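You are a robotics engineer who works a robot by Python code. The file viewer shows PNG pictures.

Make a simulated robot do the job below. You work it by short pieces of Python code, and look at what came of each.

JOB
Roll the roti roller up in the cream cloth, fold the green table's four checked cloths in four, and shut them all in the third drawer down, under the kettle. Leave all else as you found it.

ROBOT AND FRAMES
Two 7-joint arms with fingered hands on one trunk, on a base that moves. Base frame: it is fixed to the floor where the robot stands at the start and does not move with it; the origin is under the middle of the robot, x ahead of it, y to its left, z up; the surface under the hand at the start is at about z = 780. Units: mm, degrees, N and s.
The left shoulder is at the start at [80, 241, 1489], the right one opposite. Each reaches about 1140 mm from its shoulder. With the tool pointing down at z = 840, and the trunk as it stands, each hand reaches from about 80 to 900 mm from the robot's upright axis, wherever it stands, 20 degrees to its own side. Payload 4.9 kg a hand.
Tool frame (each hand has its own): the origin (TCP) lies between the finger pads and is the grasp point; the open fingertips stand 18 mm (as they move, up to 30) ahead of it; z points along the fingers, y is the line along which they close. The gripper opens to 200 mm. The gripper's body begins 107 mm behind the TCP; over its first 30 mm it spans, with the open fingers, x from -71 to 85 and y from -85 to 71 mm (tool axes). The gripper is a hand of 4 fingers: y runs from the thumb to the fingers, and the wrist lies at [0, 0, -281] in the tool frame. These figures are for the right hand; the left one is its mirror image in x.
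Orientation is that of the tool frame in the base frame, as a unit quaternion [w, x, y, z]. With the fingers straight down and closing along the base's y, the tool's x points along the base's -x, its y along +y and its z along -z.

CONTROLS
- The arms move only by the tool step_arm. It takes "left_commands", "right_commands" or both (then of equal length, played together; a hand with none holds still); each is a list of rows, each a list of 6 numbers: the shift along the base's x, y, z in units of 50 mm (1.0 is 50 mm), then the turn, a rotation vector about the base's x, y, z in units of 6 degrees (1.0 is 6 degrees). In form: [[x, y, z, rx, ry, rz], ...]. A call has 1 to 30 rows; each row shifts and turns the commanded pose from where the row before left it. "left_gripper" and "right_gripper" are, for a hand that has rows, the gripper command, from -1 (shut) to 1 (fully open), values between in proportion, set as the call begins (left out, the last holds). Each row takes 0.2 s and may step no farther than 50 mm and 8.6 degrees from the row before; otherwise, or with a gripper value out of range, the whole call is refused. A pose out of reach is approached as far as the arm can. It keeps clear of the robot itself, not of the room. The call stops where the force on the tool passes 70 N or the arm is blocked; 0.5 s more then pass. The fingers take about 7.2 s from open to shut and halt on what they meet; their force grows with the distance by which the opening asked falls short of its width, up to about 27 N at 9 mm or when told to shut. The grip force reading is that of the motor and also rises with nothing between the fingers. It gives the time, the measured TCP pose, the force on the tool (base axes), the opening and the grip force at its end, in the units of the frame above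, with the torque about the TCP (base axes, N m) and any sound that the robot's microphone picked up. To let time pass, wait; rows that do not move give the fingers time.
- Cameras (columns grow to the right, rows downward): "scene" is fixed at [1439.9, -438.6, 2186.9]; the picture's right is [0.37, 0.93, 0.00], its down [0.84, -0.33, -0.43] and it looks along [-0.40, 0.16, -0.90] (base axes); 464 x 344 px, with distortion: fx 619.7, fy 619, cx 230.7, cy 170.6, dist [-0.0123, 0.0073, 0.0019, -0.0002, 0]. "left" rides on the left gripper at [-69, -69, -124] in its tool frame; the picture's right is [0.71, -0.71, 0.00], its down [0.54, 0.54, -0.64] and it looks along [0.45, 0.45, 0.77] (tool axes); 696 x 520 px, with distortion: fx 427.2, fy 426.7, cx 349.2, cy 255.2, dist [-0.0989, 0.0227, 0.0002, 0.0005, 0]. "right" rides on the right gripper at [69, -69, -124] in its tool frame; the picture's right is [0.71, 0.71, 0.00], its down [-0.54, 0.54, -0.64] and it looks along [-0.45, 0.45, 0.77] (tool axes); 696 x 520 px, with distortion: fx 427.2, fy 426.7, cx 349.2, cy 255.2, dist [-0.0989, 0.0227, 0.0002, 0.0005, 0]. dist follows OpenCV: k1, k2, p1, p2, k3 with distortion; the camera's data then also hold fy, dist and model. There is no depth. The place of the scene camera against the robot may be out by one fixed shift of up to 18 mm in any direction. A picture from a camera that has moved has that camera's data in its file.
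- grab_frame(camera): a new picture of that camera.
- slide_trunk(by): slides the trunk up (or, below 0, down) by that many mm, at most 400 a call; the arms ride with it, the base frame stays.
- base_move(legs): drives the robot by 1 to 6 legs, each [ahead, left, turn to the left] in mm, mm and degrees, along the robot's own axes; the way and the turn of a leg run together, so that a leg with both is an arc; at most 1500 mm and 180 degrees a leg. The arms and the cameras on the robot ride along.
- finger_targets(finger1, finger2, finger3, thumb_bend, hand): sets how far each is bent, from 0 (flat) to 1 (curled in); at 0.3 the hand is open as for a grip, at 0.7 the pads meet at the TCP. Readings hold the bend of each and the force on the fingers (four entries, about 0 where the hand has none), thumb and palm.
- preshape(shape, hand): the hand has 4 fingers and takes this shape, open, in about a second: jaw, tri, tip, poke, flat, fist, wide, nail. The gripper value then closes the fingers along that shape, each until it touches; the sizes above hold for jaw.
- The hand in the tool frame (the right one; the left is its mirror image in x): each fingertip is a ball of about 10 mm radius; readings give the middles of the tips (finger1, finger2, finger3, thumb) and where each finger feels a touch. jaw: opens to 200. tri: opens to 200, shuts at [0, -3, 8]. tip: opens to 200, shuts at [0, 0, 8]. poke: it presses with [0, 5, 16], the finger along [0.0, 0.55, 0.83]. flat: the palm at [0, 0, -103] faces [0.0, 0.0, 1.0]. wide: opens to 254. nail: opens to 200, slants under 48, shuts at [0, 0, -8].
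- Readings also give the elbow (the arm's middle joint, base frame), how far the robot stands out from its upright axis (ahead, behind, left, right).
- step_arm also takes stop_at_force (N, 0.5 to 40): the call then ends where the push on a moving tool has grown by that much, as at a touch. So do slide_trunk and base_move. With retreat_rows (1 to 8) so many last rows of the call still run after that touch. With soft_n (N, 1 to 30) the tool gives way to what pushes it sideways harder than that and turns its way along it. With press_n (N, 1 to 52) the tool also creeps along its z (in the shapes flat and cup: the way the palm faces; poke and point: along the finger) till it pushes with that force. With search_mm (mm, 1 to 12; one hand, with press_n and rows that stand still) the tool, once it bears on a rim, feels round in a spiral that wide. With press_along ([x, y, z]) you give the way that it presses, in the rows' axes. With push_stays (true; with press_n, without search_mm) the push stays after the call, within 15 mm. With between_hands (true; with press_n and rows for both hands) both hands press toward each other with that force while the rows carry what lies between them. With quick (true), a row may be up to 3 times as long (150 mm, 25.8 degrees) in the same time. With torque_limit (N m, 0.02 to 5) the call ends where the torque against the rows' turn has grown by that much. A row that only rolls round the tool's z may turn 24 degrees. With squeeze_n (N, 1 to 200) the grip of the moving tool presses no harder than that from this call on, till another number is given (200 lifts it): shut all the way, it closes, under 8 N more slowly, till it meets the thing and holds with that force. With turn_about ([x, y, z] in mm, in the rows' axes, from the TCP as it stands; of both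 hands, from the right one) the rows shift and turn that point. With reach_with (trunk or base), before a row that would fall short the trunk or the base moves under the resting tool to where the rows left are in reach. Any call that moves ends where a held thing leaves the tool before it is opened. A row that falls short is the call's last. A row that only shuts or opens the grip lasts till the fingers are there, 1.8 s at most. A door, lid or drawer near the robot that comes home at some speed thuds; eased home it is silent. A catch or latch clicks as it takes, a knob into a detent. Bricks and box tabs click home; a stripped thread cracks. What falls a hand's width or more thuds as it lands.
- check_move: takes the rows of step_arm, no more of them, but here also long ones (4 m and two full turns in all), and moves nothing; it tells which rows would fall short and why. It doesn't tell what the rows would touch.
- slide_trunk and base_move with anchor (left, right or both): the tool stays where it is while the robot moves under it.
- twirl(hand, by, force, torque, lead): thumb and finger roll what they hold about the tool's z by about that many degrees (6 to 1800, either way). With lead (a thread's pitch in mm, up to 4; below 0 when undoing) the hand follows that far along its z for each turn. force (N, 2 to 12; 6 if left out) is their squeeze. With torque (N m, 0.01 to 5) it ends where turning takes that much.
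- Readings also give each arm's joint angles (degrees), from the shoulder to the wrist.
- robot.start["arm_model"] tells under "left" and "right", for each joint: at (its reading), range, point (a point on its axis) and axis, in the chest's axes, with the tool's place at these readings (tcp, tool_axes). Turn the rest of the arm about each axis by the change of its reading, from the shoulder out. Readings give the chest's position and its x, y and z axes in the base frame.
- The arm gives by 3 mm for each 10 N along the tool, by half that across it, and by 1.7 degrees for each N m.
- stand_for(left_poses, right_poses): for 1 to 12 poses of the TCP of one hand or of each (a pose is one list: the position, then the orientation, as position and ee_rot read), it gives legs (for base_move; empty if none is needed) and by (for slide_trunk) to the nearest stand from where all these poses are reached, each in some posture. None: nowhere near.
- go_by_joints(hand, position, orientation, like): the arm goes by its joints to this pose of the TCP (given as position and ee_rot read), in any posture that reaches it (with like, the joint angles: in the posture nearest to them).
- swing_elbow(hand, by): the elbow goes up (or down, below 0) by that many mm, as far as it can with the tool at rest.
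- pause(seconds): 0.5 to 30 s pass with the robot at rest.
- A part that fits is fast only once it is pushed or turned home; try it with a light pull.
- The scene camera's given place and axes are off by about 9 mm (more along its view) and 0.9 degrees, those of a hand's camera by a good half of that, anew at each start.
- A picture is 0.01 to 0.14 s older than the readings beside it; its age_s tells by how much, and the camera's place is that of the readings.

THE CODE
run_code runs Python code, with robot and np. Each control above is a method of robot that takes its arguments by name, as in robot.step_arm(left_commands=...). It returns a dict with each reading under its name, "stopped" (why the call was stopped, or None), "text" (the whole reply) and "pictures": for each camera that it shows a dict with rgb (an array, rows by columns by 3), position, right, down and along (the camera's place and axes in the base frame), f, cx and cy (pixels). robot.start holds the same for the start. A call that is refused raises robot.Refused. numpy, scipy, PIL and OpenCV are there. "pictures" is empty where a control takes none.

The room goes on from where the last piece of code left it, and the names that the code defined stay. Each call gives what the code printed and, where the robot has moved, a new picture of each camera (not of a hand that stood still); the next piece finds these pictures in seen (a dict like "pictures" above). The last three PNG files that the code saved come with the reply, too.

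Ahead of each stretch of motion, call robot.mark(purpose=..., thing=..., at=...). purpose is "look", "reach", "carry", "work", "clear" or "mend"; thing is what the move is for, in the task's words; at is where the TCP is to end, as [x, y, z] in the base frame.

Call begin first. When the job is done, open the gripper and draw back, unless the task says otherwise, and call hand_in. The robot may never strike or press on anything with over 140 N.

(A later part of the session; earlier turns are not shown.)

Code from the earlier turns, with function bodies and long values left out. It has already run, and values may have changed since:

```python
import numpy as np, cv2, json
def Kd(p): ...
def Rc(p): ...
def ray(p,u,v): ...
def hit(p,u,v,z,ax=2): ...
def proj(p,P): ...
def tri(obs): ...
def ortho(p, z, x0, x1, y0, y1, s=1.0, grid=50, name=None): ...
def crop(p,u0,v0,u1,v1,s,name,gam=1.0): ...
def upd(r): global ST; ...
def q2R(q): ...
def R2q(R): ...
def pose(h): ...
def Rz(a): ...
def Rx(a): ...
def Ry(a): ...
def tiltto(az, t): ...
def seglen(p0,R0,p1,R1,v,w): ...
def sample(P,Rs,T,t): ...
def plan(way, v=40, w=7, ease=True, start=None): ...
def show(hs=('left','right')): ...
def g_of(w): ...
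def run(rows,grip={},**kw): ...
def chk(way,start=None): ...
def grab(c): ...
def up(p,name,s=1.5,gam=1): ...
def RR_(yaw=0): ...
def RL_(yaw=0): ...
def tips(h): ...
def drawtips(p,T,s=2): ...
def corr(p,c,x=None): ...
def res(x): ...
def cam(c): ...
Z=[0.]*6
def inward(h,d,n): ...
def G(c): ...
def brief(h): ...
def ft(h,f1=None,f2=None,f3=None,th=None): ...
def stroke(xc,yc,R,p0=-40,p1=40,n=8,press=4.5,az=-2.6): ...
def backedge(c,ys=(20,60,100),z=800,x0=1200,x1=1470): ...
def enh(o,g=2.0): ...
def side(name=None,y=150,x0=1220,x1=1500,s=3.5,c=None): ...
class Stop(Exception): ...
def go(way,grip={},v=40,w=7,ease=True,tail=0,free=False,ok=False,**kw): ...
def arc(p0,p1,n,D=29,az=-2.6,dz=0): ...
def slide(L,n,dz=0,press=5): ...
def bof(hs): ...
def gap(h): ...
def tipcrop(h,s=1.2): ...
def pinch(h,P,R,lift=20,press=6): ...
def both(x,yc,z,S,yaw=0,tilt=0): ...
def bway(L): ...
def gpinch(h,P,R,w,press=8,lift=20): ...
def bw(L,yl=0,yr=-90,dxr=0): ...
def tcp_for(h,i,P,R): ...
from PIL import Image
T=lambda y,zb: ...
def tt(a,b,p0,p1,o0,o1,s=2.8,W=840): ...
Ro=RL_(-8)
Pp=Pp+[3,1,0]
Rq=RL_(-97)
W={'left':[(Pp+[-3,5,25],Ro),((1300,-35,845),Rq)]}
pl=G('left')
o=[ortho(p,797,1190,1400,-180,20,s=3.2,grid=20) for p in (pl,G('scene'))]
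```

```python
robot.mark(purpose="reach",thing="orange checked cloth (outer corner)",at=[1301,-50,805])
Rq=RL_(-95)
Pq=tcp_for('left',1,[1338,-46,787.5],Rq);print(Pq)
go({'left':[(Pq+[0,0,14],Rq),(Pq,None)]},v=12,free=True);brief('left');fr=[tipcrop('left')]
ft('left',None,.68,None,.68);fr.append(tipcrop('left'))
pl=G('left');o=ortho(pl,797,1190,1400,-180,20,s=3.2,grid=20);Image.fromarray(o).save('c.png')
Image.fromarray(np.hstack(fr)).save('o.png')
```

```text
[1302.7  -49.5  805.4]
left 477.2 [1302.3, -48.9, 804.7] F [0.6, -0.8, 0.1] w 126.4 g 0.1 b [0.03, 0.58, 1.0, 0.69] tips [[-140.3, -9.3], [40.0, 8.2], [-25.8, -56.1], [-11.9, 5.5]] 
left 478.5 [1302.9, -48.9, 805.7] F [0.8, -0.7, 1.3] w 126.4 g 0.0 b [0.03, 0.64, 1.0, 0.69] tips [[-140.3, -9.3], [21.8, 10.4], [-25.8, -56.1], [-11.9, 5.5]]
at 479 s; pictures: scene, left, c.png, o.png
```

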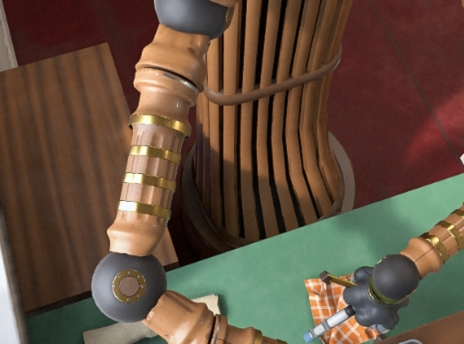

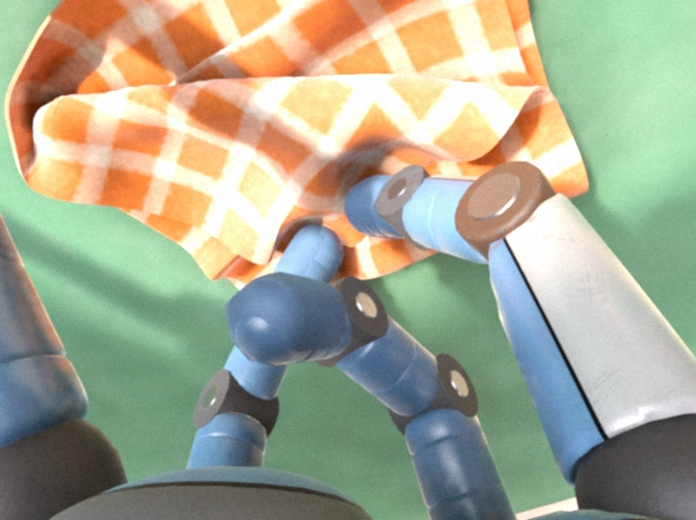

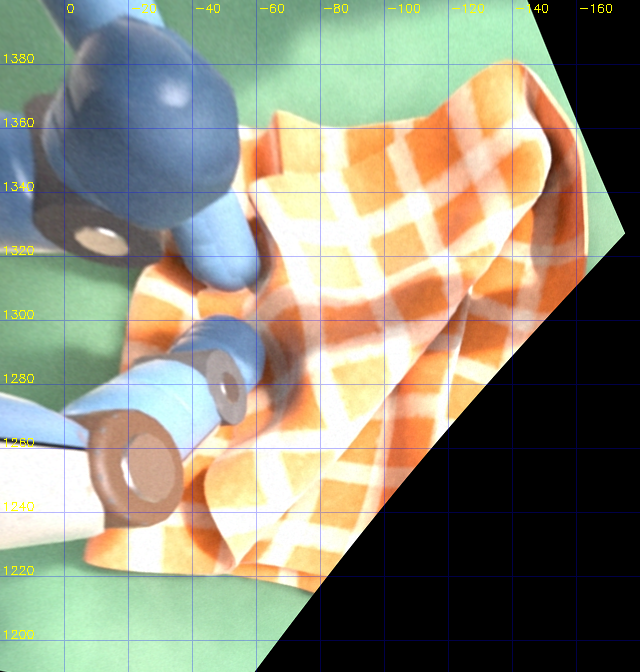

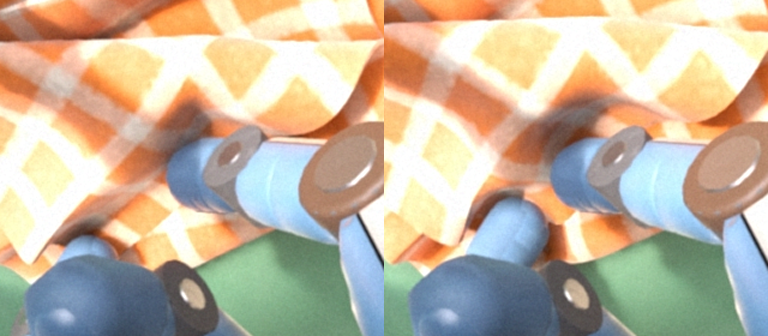

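```python
plA=G('left')
go({'left':[(Pq+[-12,0,30],Rq)]},v=12,free=True)
plB=G('left')
Image.fromarray(np.hstack([cv2.resize(p['rgb'][20:320,180:600],None,fx=2.1,fy=2.1,interpolation=cv2.INTER_CUBIC) for p in (plA,plB)])).save('c.png')
o=[ortho(p,800,1190,1400,-180,20,s=3.2,grid=20) for p in (plB,G('scene'))]
Image.fromarray(np.hstack(o)).save('o.png');brief('left')
```

```text
left 480.2 [1291.3, -49.0, 835.7] F [0.5, -1.5, 0.6] w 126.4 g 0.1 b [0.03, 0.68, 1.0, 0.69] tips [[-140.3, -9.3], [15.0, 8.6], [-25.8, -56.1], [-11.9, 5.5]]
at 480 s; pictures: scene, left, c.png, o.png
```

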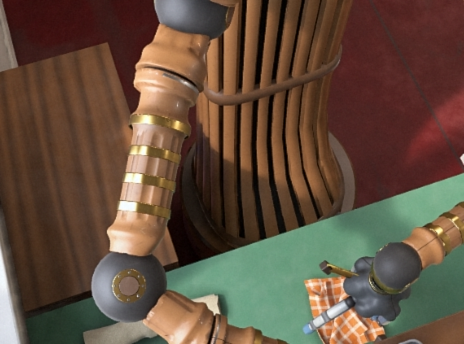

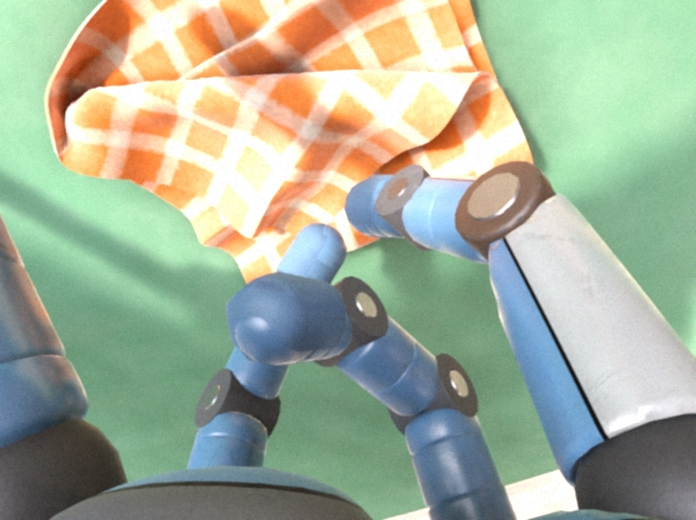

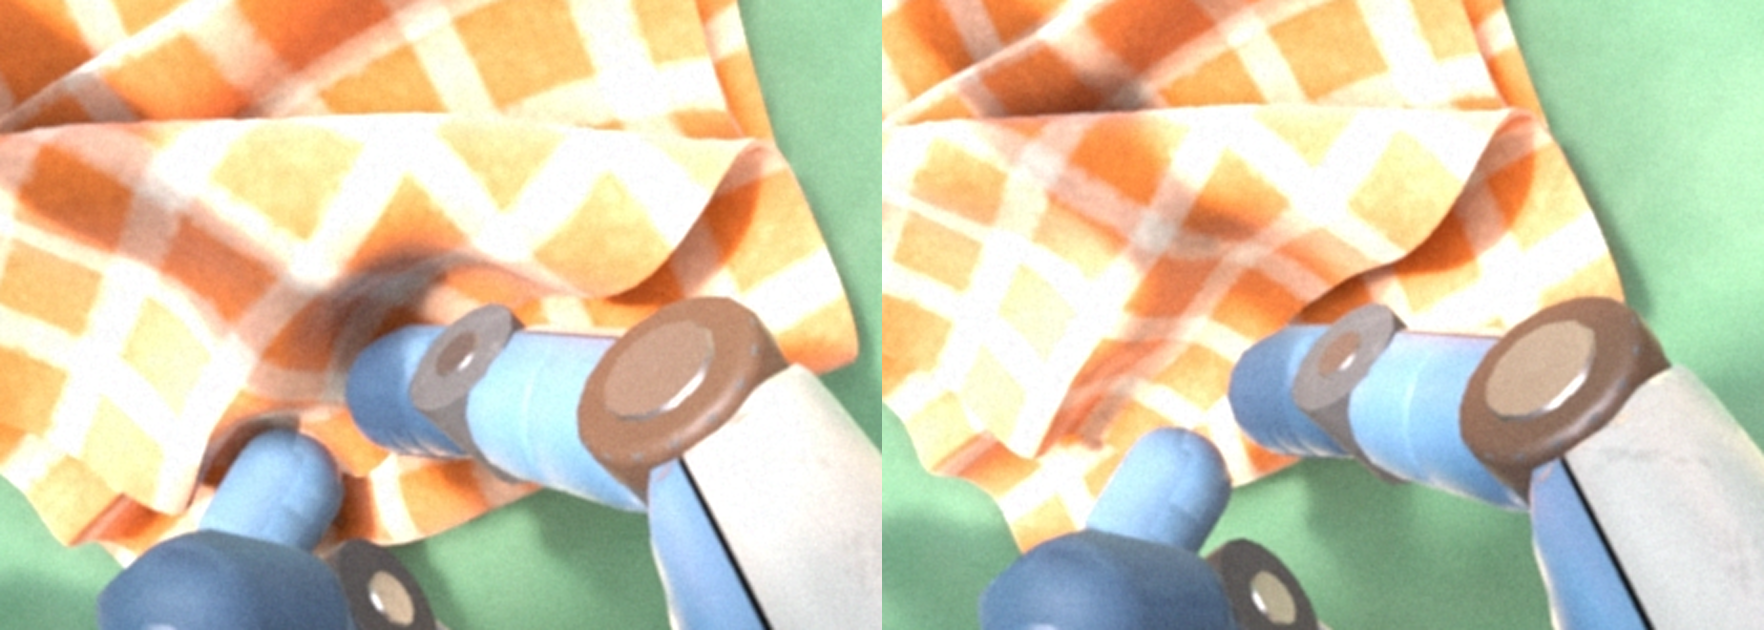

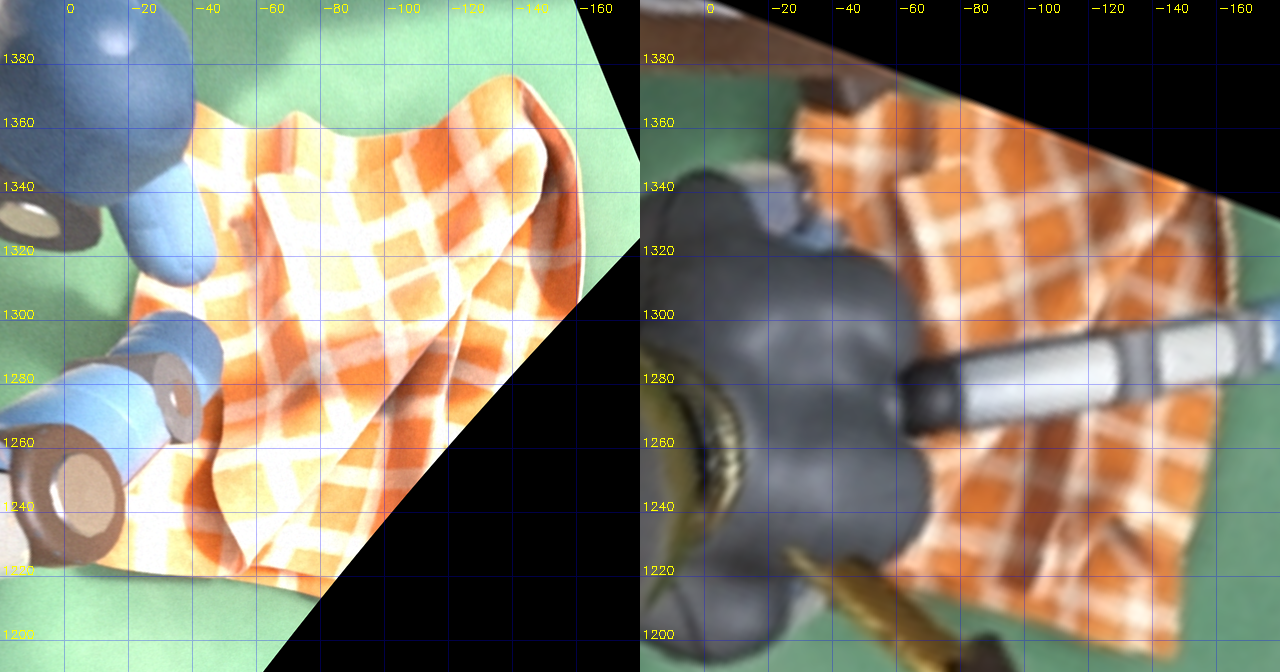

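```python
robot.mark(purpose="mend",thing="orange checked cloth (outer corner)",at=[1333,-65,809])
Ro=RL_(10)
ft('left',None,.62,None,.625)
Pq=np.array([1332,-66,809.5])
go({'left':[(Pq+[0,0,18],Ro),(Pq,None)]},v=14,w=8.3,free=True);brief('left');fr=[tipcrop('left')]
ft('left',None,.66,None,.66);fr.append(tipcrop('left'))
ft('left',None,.77,None,.77);fr.append(tipcrop('left'));print(gap('left'))
Image.fromarray(np.hstack(fr)).save('o.png')
```

```text
left 481.3 [1291.1, -49.1, 835.3] F [0.4, -1.5, 0.9] w 128.2 g 0.1 b [0.03, 0.62, 1.0, 0.63] tips [[-140.3, -9.3], [29.9, 7.7], [-25.8, -56.1], [-27.2, 5.7]] 
left 484.9 [1330.9, -67.1, 809.1] F [0.1, -0.8, 0.3] w 128.2 g 0.0 b [0.03, 0.62, 1.0, 0.63] tips [[-140.3, -9.3], [29.3, 7.2], [-25.8, -56.1], [-27.2, 5.7]] 
left 485.8 [1331.0, -67.1, 809.3] F [0.0, -1.1, 0.2] w 127.1 g 0.1 b [0.03, 0.66, 1.0, 0.66] tips [[-140.3, -9.3], [20.4, 8.4], [-25.8, -56.1], [-18.6, 6.5]] 
left 486.8 [1330.9, -67.1, 809.3] F [0.2, -0.9, 0.5] w 125.6 g 0.0 b [0.03, 0.71, 1.0, 0.72] tips [[-140.3, -9.3], [11.4, 4.9], [-25.8, -56.1], [-3.0, 4.5]] 
14.406942770761603
at 487 s; pictures: scene, left, o.png
```

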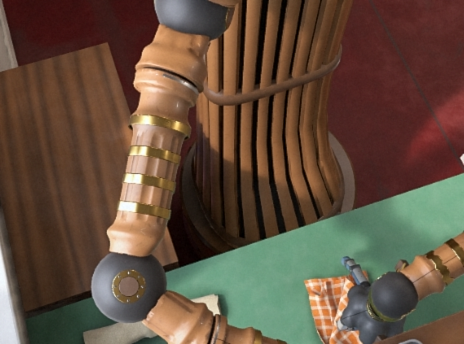

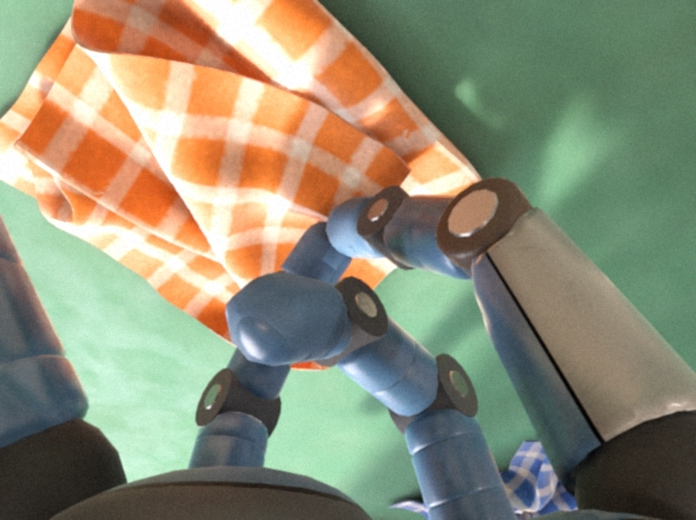

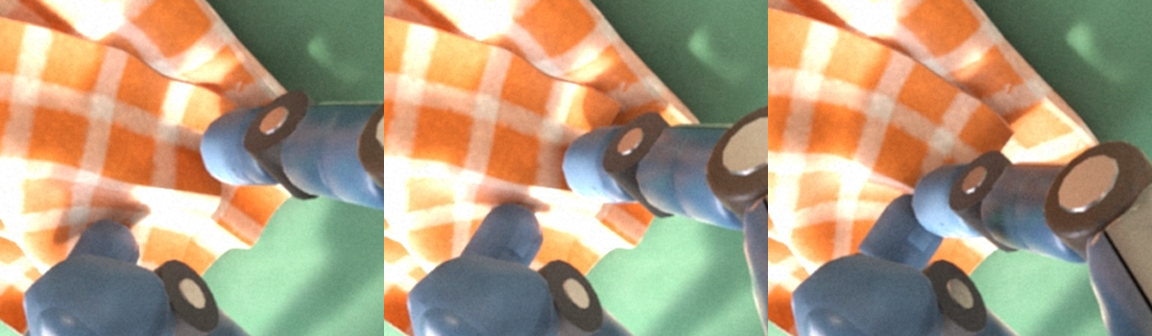

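```python
Ro=RL_(46)
go({'left':[((1331,-60,826),RL_(20)),((1322,-45,838),Ro)]},v=14,w=8.3,free=True)
ft('left',None,.68,None,.675)
pl=G('left');o=[ortho(p,795,1190,1400,-180,20,s=3.2,grid=20) for p in (pl,G('scene'))]
Image.fromarray(np.hstack(o)).save('o.png');print(np.round(tips('left'),1))
```

```text
left 489.7 [1322.3, -44.8, 837.8] F [0.0, -1.5, -0.6] w 126.4 g 0.0 b [0.03, 0.68, 1.0, 0.68] tips [[-140.3, -9.3], [13.9, 8.6], [-25.8, -56.1], [-14.8, 6.6]] 
[[1224.7   56.   847.1]
 [1312.2  -54.4  829.2]
 [1304.3  -26.3  893.9]
 [1332.7  -34.3  831.2]]
at 490 s; pictures: scene, left, o.png
```

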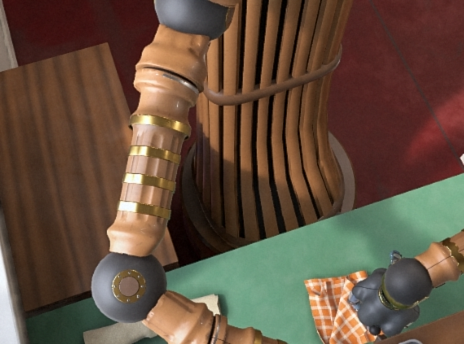

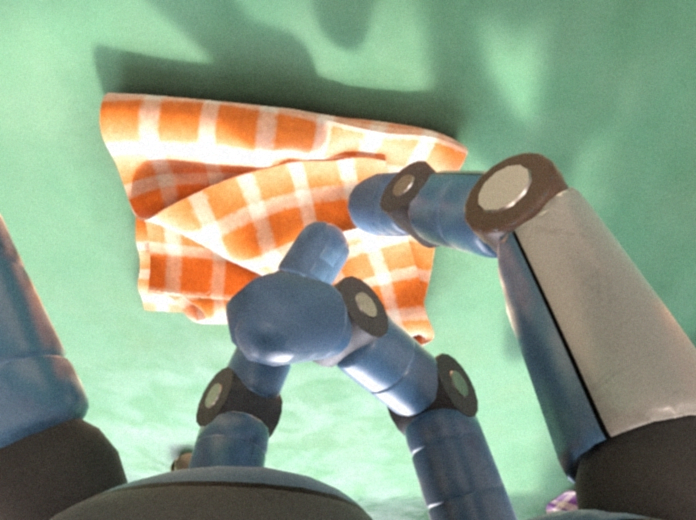

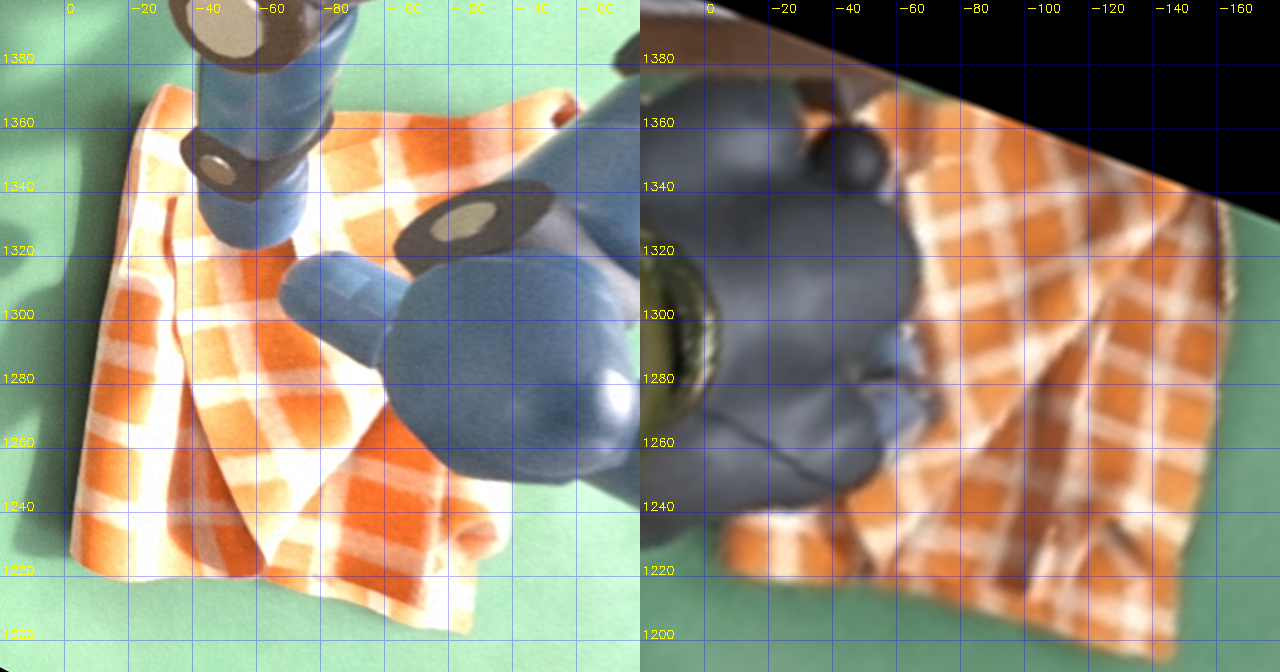

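```python
robot.mark(purpose="work",thing="orange checked cloth (roll the outer corner over)",at=[1344,-42,802])
go({'left':[((1344,-42.5,822),Ro),((1344,-42.5,802),None)]},v=14,free=True)
run({'left':[Z]*3},press_n=8);brief('left');fr=[grab('left')['rgb'][60:400,60:500]]
ft('left',None,.5,None,None);fr.append(grab('left')['rgb'][60:400,60:500])
Image.fromarray(np.hstack(fr)).save('c.png')
pl=G('left');o=[ortho(p,792,1190,1400,-180,20,s=3.2,grid=20) for p in (pl,G('scene'))]
Image.fromarray(np.hstack(o)).save('o.png');print(np.round(tips('left'),1))
```

```text
left 491.9 [1343.1, -43.4, 801.7] F [-0.9, -0.8, 5.7] w 126.4 g 0.1 b [0.03, 0.69, 1.0, 0.68] tips [[-140.3, -9.3], [12.6, 7.0], [-25.8, -56.1], [-14.8, 6.6]] 
left 493.2 [1343.6, -42.7, 800.6] F [-0.6, -0.8, 3.0] w 126.4 g 0.0 b [0.03, 0.63, 1.0, 0.68] tips [[-140.3, -9.3], [30.4, 4.3], [-25.8, -56.1], [-12.8, 4.4]] 
[[1246.    58.1  810. ]
 [1322.1  -64.1  796.2]
 [1325.5  -24.3  856.7]
 [1352.8  -33.8  796.2]]
at 494 s; pictures: scene, left, c.png, o.png
```

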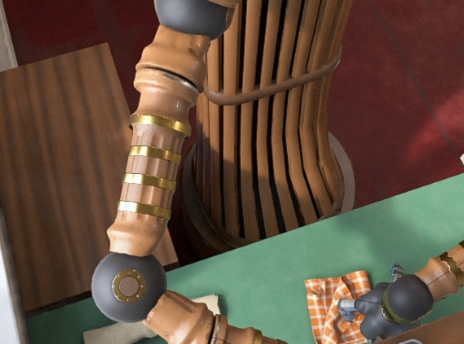

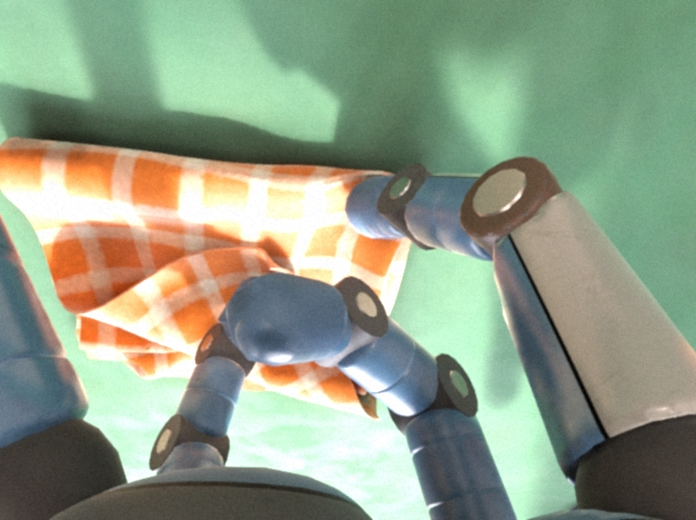

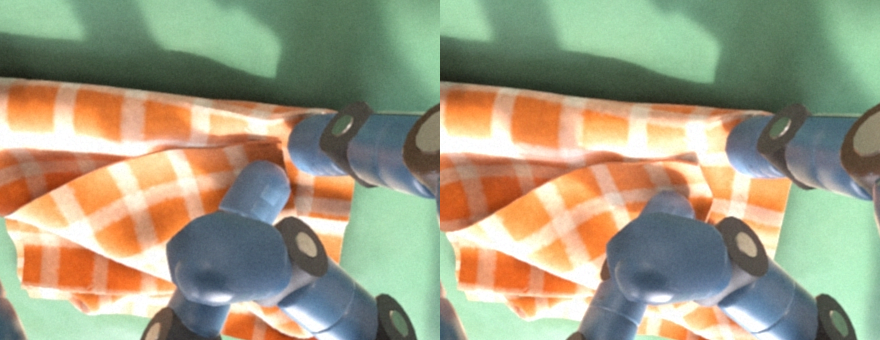

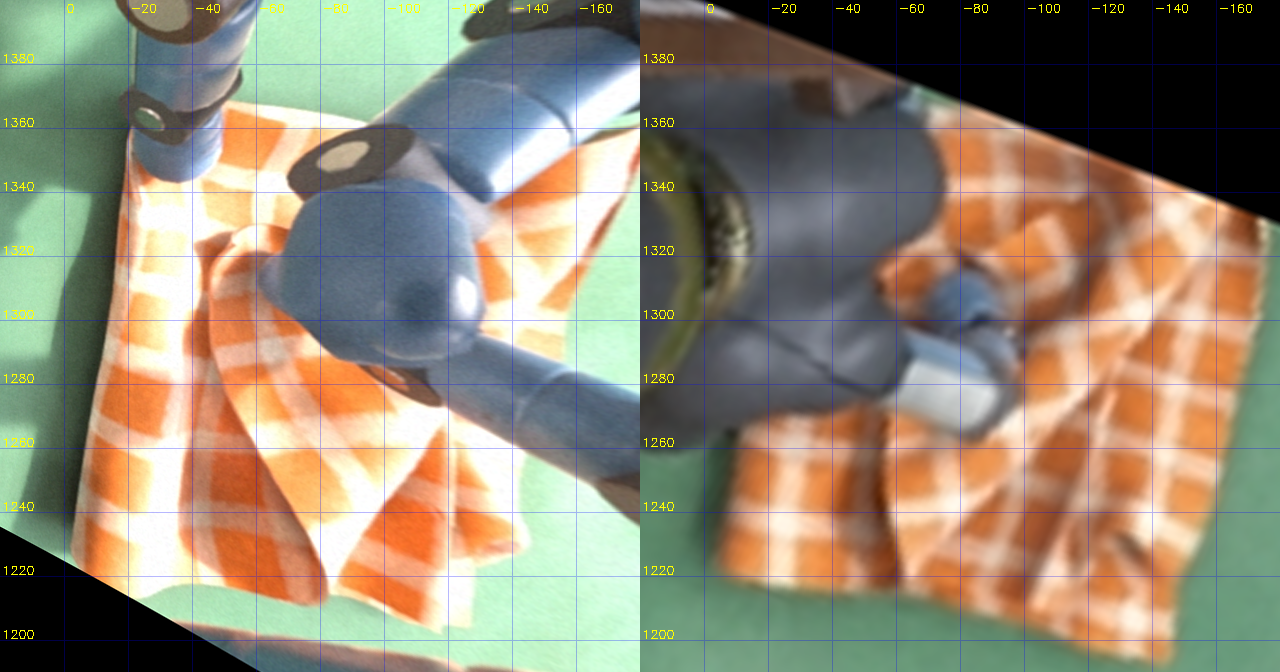

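```python
ft('left',None,.3,None,None)
r=upd(robot.pause(seconds=0.5));brief('left')
pl=G('left');o=[ortho(p,792,1190,1400,-190,10,s=3.2,grid=20) for p in (pl,G('scene'))]
Image.fromarray(np.hstack(o)).save('o.png');print(np.round(tips('left'),1))
```

```text
left 495.8 [1344.2, -42.4, 801.6] F [1.6, 0.0, 6.4] w 126.4 g 0.1 b [0.03, 0.42, 1.0, 0.68] tips [[-140.3, -9.3], [79.2, 9.0], [-25.8, -56.1], [-13.6, 6.1]] 
left 496.5 [1344.5, -42.1, 801.9] F [2.0, 0.2, 6.6] w 126.4 g 0.0 b [0.03, 0.42, 1.0, 0.68] tips [[-140.3, -9.3], [79.7, 9.1], [-25.8, -56.1], [-13.6, 6.1]] 
[[1247.    58.8  811. ]
 [1287.4  -97.8  793.4]
 [1326.8  -23.3  858. ]
 [1354.4  -32.8  795.7]]
at 496 s; pictures: scene, o.png
```

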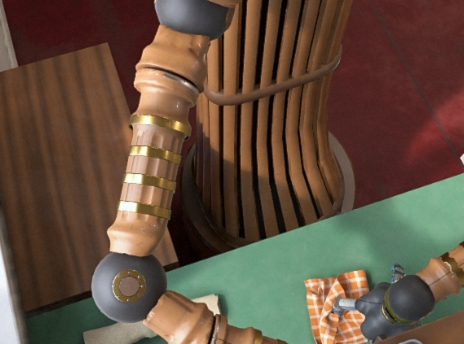

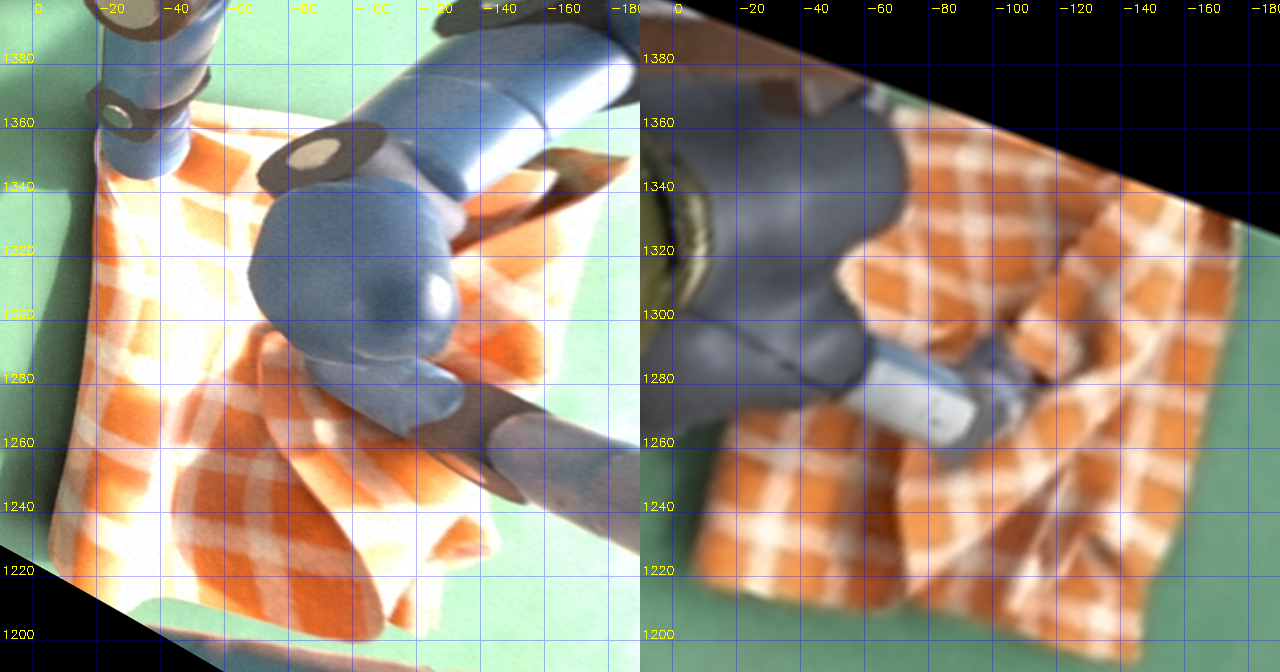

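```python
go({'left':[((1342,-44,812),None),((1325,-55,850),RL_(35))]},v=12,free=True)
pl=G('left');o=[ortho(p,800,1190,1400,-190,10,s=3.2,grid=20) for p in (pl,G('scene'))]
Image.fromarray(np.hstack(o)).save('o.png');print(np.round(tips('left'),1))
```

```text
[[1210.5   26.1  858. ]
 [1263.1 -143.3  841.4]
 [1303.9  -39.7  905.5]
 [1335.3  -40.6  841.2]]
at 499 s; pictures: scene, left, o.png
```

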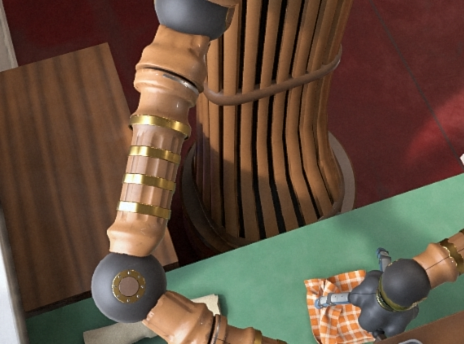

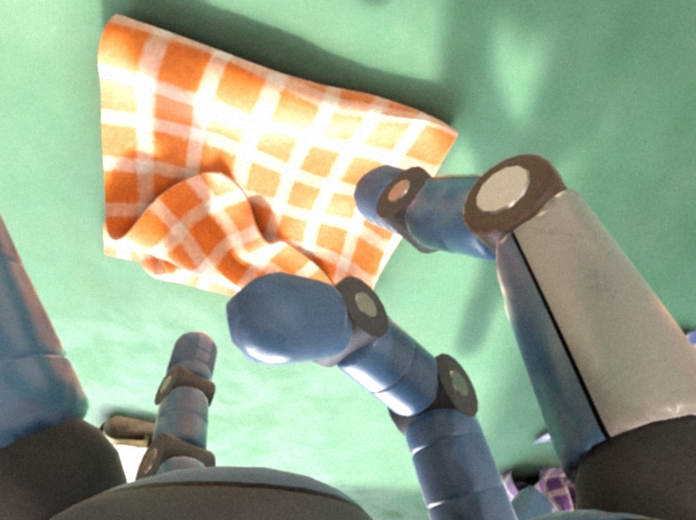

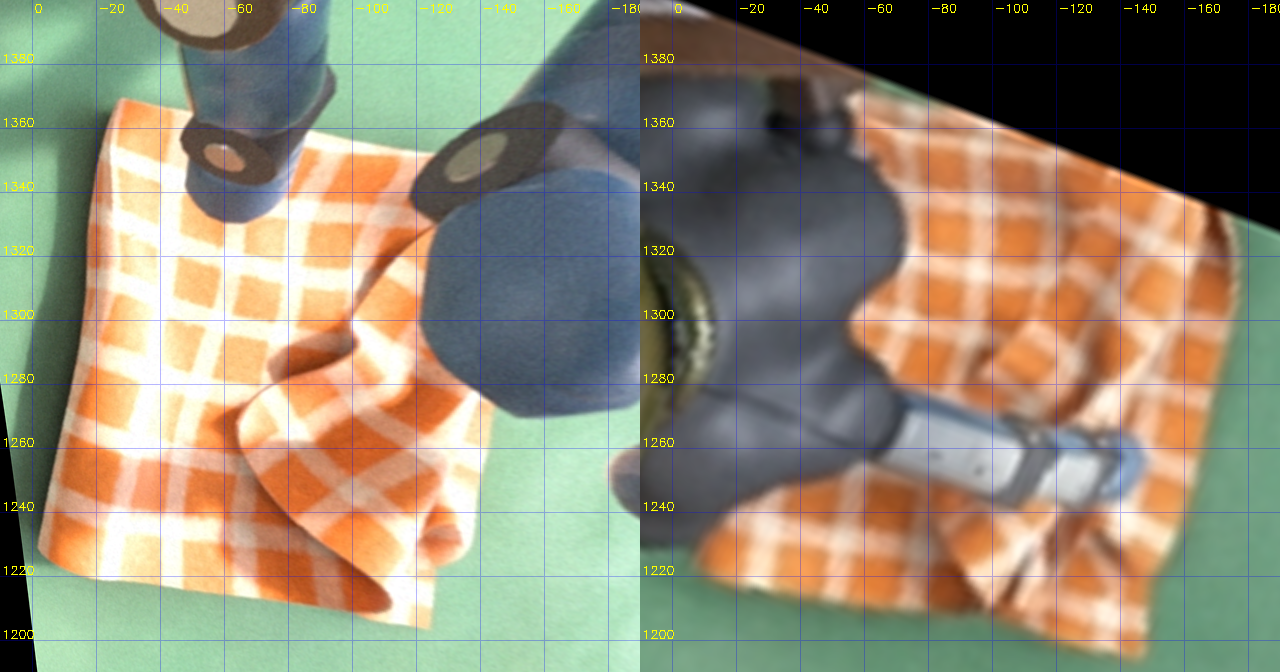

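```python
plA=pl
ft('left',None,.6,None,.6)
go({'left':[((1262,-70,848),RL_(20))]},v=20,w=8.3,free=True)
plB=G('left')
Image.fromarray(np.hstack([cv2.resize(plA['rgb'][100:330,80:380],None,fx=2.8,fy=2.8,interpolation=cv2.INTER_CUBIC),cv2.resize(plB['rgb'][100:330,230:530],None,fx=2.8,fy=2.8,interpolation=cv2.INTER_CUBIC)])).save('c.png')
```

```text
left 500.2 [1325.4, -54.6, 849.6] F [-0.1, -0.7, 0.0] w 130.3 g 0.1 b [0.03, 0.5, 1.0, 0.6] tips [[-140.3, -9.3], [57.4, 14.6], [-25.8, -56.1], [-34.6, 8.2]]
at 502 s; pictures: scene, left, c.png
```

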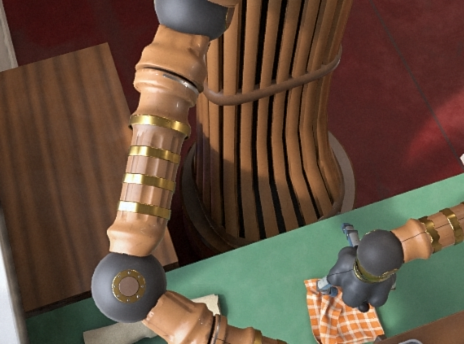

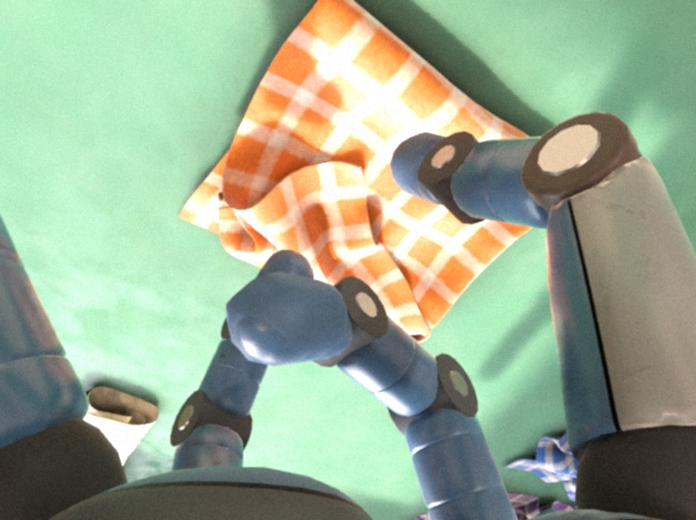

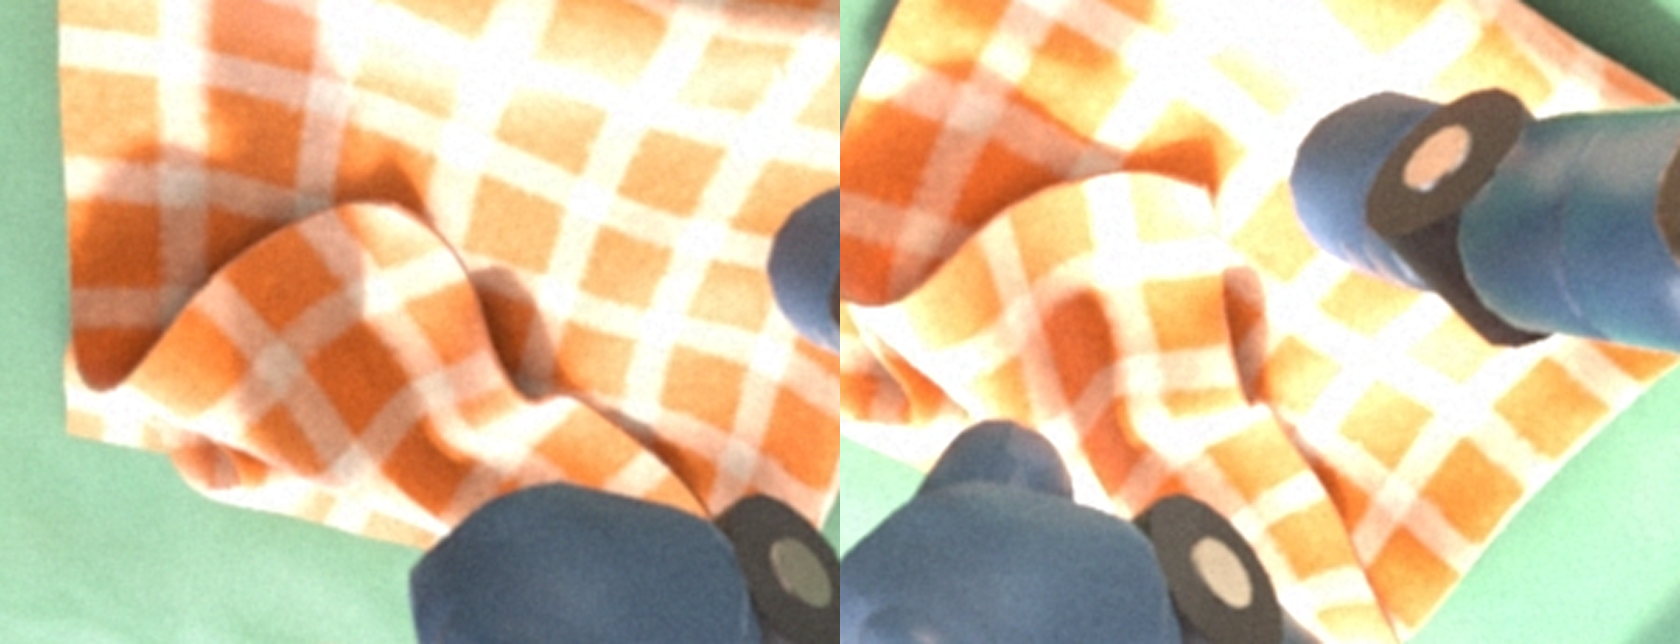

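```python
for n,a,b in [('x1',(375,290),(1115,252)),('x2',(440,380),(1140,375)),('x3',(275,370),(1020,305)),('tip',(440,235),(1215,195)),('e2',(205,290),(990,225)),('e1',(335,212),(1100,178)),('loop',(100,388),(872,303)),('s1',(462,262),(1222,250)),('s3',(570,395),(1265,405))]:
    print(n,tt(a,b,plA,plB,(80,100),(230,100)))
print(tri([(plA,456,132),(plB,535,140)]))
```

```text
x1 (array([1260.6,  -91.9,  784.1]), array([0.7, 0.7]))
x2 (array([1274. , -110.3,  788.7]), array([1.2, 1.2]))
x3 (array([1246.4,  -99. ,  801.7]), array([1.4, 1.4]))
tip (array([1272.5,  -75. ,  785.5]), array([2.6, 2.6]))
e2 (array([1236. ,  -84.2,  802.7]), array([0.1, 0.1]))
e1 (array([1252.6,  -80. ,  779.8]), array([0.4, 0.4]))
loop (array([1222.4,  -95.5,  818.5]), array([0.1, 0.1]))
s1 (array([1277.3,  -81.6,  786.9]), array([0.4, 0.4]))
s3 (array([1299.3, -107.6,  789.7]), array([0.1, 0.1]))
(array([1389.1,  -47.1,  719.5]), array([11.8, 11.8]))
at 502 s; pictures: none, as the robot has not moved
```

```python
Ro=RL_(46)
ft('left',None,.68,None,.665)
C=np.array([1278,-77,0.])
go({'left':[(C+[0,0,822],Ro),(C+[0,0,801.5],None)]},v=14,w=8.3,free=True)
run({'left':[Z]*3},press_n=6);brief('left');print(np.round(tips('left'),1));fr=[grab('left')['rgb'][60:400,60:500]]
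ft('left',None,.3,None,None);fr.append(grab('left')['rgb'][60:400,60:500])
r=upd(robot.pause(seconds=0.8));brief('left');fr.append(grab('left')['rgb'][60:400,60:500])
Image.fromarray(np.hstack(fr)).save('c.png')
pl=G('left');o=[ortho(p,792,1170,1400,-190,10,s=3,grid=20) for p in (pl,G('scene'))]
Image.fromarray(np.hstack(o)).save('o.png');print(np.round(tips('left'),1))
```

```text
left 503.0 [1261.9, -70.2, 848.5] F [0.6, 0.1, -0.5] w 127.1 g 0.0 b [0.03, 0.68, 1.0, 0.68] tips [[-140.3, -9.3], [15.3, 8.0], [-25.8, -56.1], [-18.4, 6.3]] 
left 505.3 [1277.4, -78.2, 802.0] F [-1.0, -2.1, 5.5] w 126.7 g 0.0 b [0.03, 0.69, 1.0, 0.67] tips [[-140.3, -9.3], [14.5, 7.4], [-25.8, -56.1], [-17.0, 6.0]] 
[[1179.7   22.4  812. ]
 [1266.9  -88.2  794.7]
 [1259.7  -59.8  858.2]
 [1289.8  -66.6  795.9]]
left 506.6 [1279.4, -76.5, 803.0] F [2.3, 2.0, 8.7] w 126.7 g 0.1 b [0.03, 0.63, 1.0, 0.67] tips [[-140.3, -9.3], [25.8, 10.2], [-25.8, -56.1], [-17.0, 6.0]] 
left 507.7 [1279.6, -76.5, 803.7] F [2.4, 2.1, 9.6] w 126.7 g 0.0 b [0.03, 0.62, 1.0, 0.67] tips [[-140.3, -9.3], [29.3, 9.5], [-25.8, -56.1], [-17.0, 6.0]] 
[[1181.7   23.9  813.4]
 [1257.5  -95.9  794.4]
 [1261.9  -57.9  859.9]
 [1292.   -64.9  797.6]]
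at 508 s; pictures: scene, left, c.png, o.png
```

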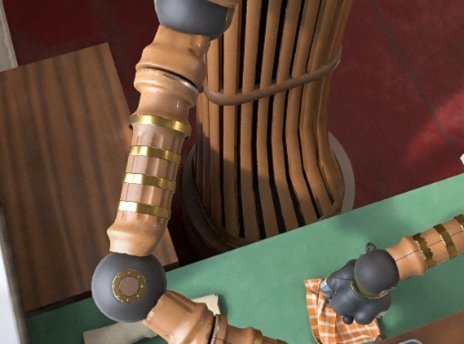

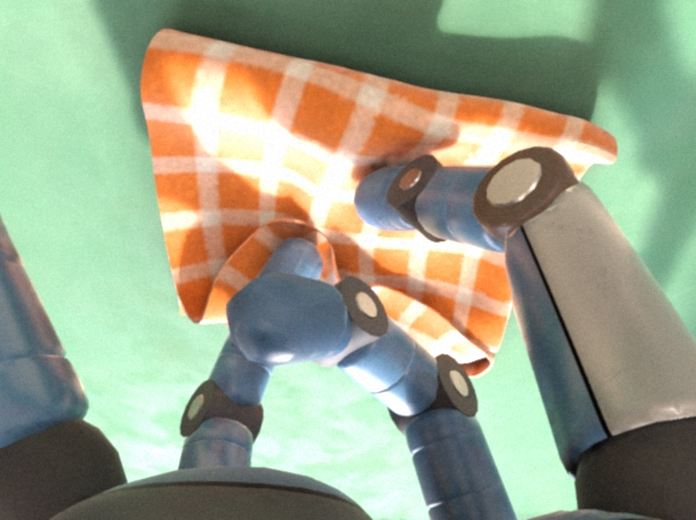

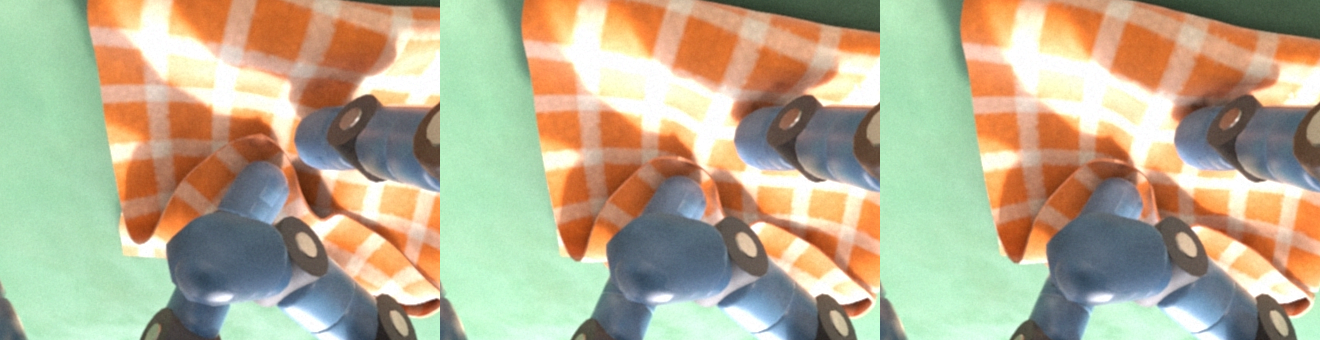

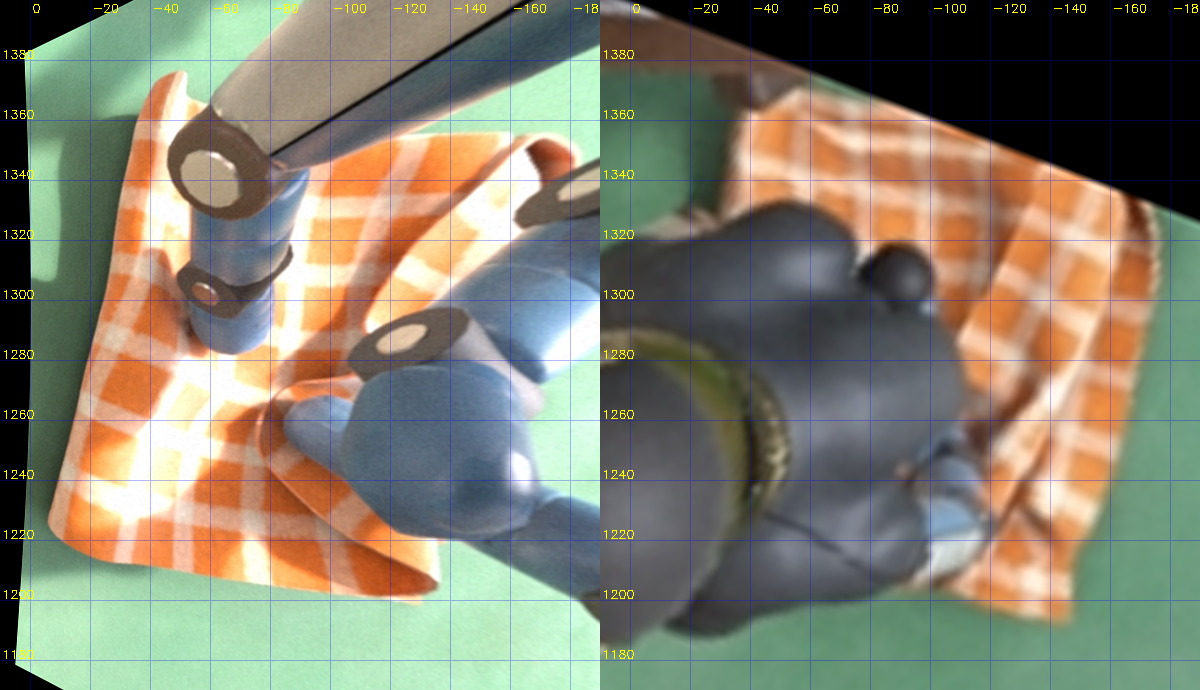

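```python
Ro2=tiltto(224,3.5)*Ro
P=tcp_for('left',3,[1291,-65,783.3],Ro2);print(P,pose('left')[0])
ft('left',None,.62,None,None)
go({'left':[(P,Ro2)]},v=5,w=2,free=True);brief('left');print(np.round(tips('left'),1))
fr=[]
ft('left',None,.3,None,None);fr.append(grab('left')['rgb'][60:440,0:460])
r=upd(robot.pause(seconds=0.8));brief('left');fr.append(grab('left')['rgb'][60:440,0:460])
Image.fromarray(np.hstack(fr)).save('c.png')
pl=G('left');o=[ortho(p,792,1170,1400,-190,10,s=3,grid=20) for p in (pl,G('scene'))]
Image.fromarray(np.hstack(o)).save('o.png');print(np.round(tips('left'),1))
```

```text
[1278.8  -76.2  800.3] [1279.6  -76.5  803.7]
left 508.5 [1277.7, -77.5, 801.0] F [0.5, -0.4, 1.9] w 126.7 g 0.0 b [0.03, 0.63, 1.0, 0.67] tips [[-140.3, -9.3], [27.8, 6.5], [-25.8, -56.1], [-17.0, 6.0]] 
left 509.3 [1278.7, -76.0, 800.6] F [-0.3, -1.1, 2.1] w 126.7 g 0.0 b [0.03, 0.63, 1.0, 0.67] tips [[-140.3, -9.3], [27.8, 6.8], [-25.8, -56.1], [-17.0, 6.0]] 
[[1182.    25.7  809.1]
 [1258.4  -95.5  795.4]
 [1262.9  -55.   856.5]
 [1291.   -64.8  793.6]]
left 510.6 [1280.0, -75.7, 801.9] F [1.3, 0.3, 4.6] w 126.7 g 0.1 b [0.03, 0.52, 1.0, 0.67] tips [[-140.3, -9.3], [52.5, 10.9], [-25.8, -56.1], [-17.0, 6.0]] 
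left 511.9 [1278.5, -76.4, 800.8] F [-0.5, -1.4, 2.6] w 126.7 g 0.0 b [0.03, 0.36, 1.0, 0.66] tips [[-140.3, -9.3], [94.0, 9.9], [-25.8, -56.1], [-17.0, 6.0]] 
[[1181.9   25.4  809.6]
 [1210.1 -141.6  796.9]
 [1263.   -55.2  856.7]
 [1290.8  -65.2  793.7]]
at 513 s; pictures: scene, left, c.png, o.png
```

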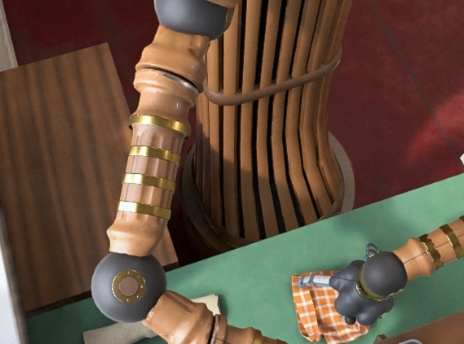

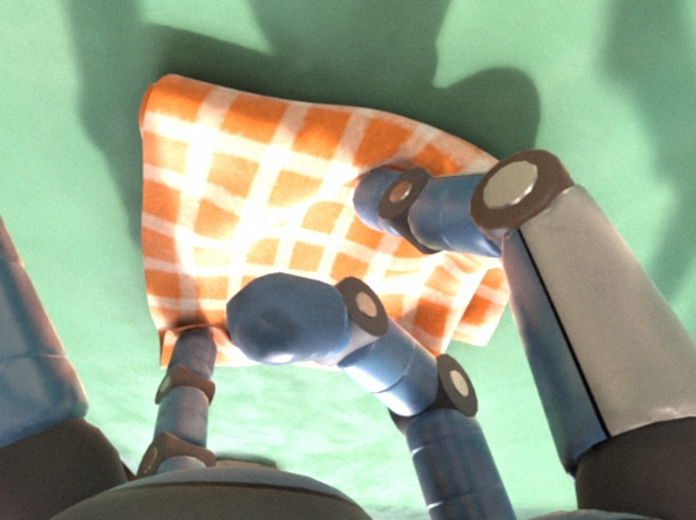

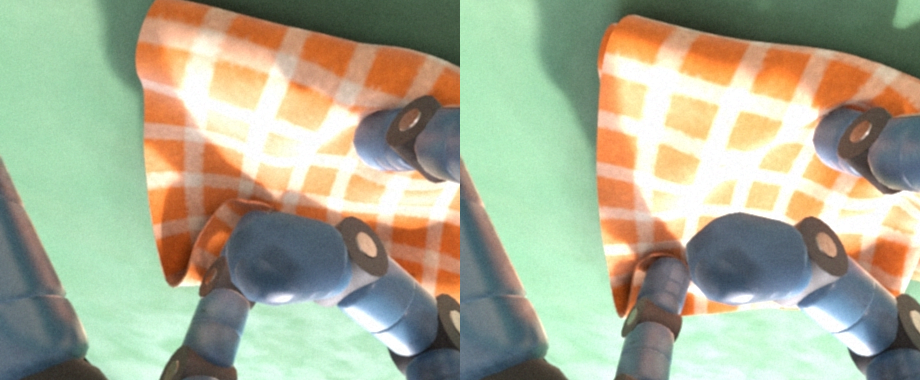

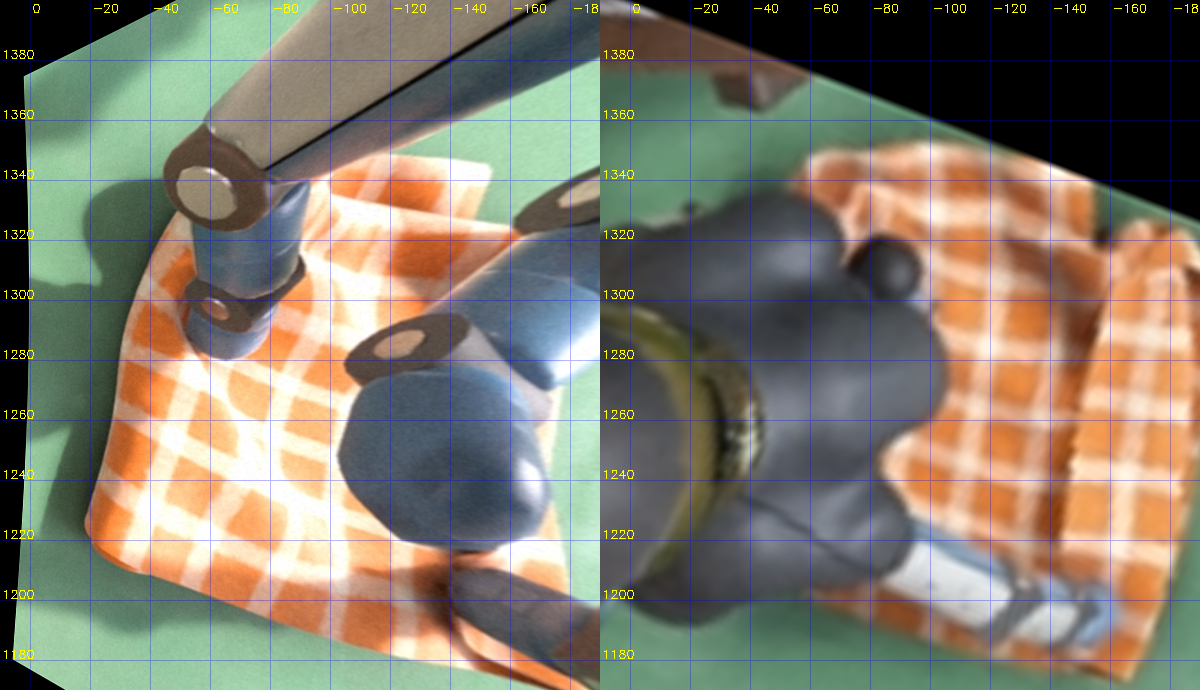

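```python
robot.mark(purpose="clear",thing="orange checked cloth",at=[1230,20,900])
go({'left':[((1277,-76,835),None),((1235,10,900),RL_(10))]},v=25,w=8,free=True)
pl=G('left');o=[ortho(p,790,1150,1400,-210,10,s=3,grid=20) for p in (pl,G('scene'))]
Image.fromarray(np.hstack(o)).save('o.png')
```

```text
at 516 s; pictures: scene, left, o.png
```

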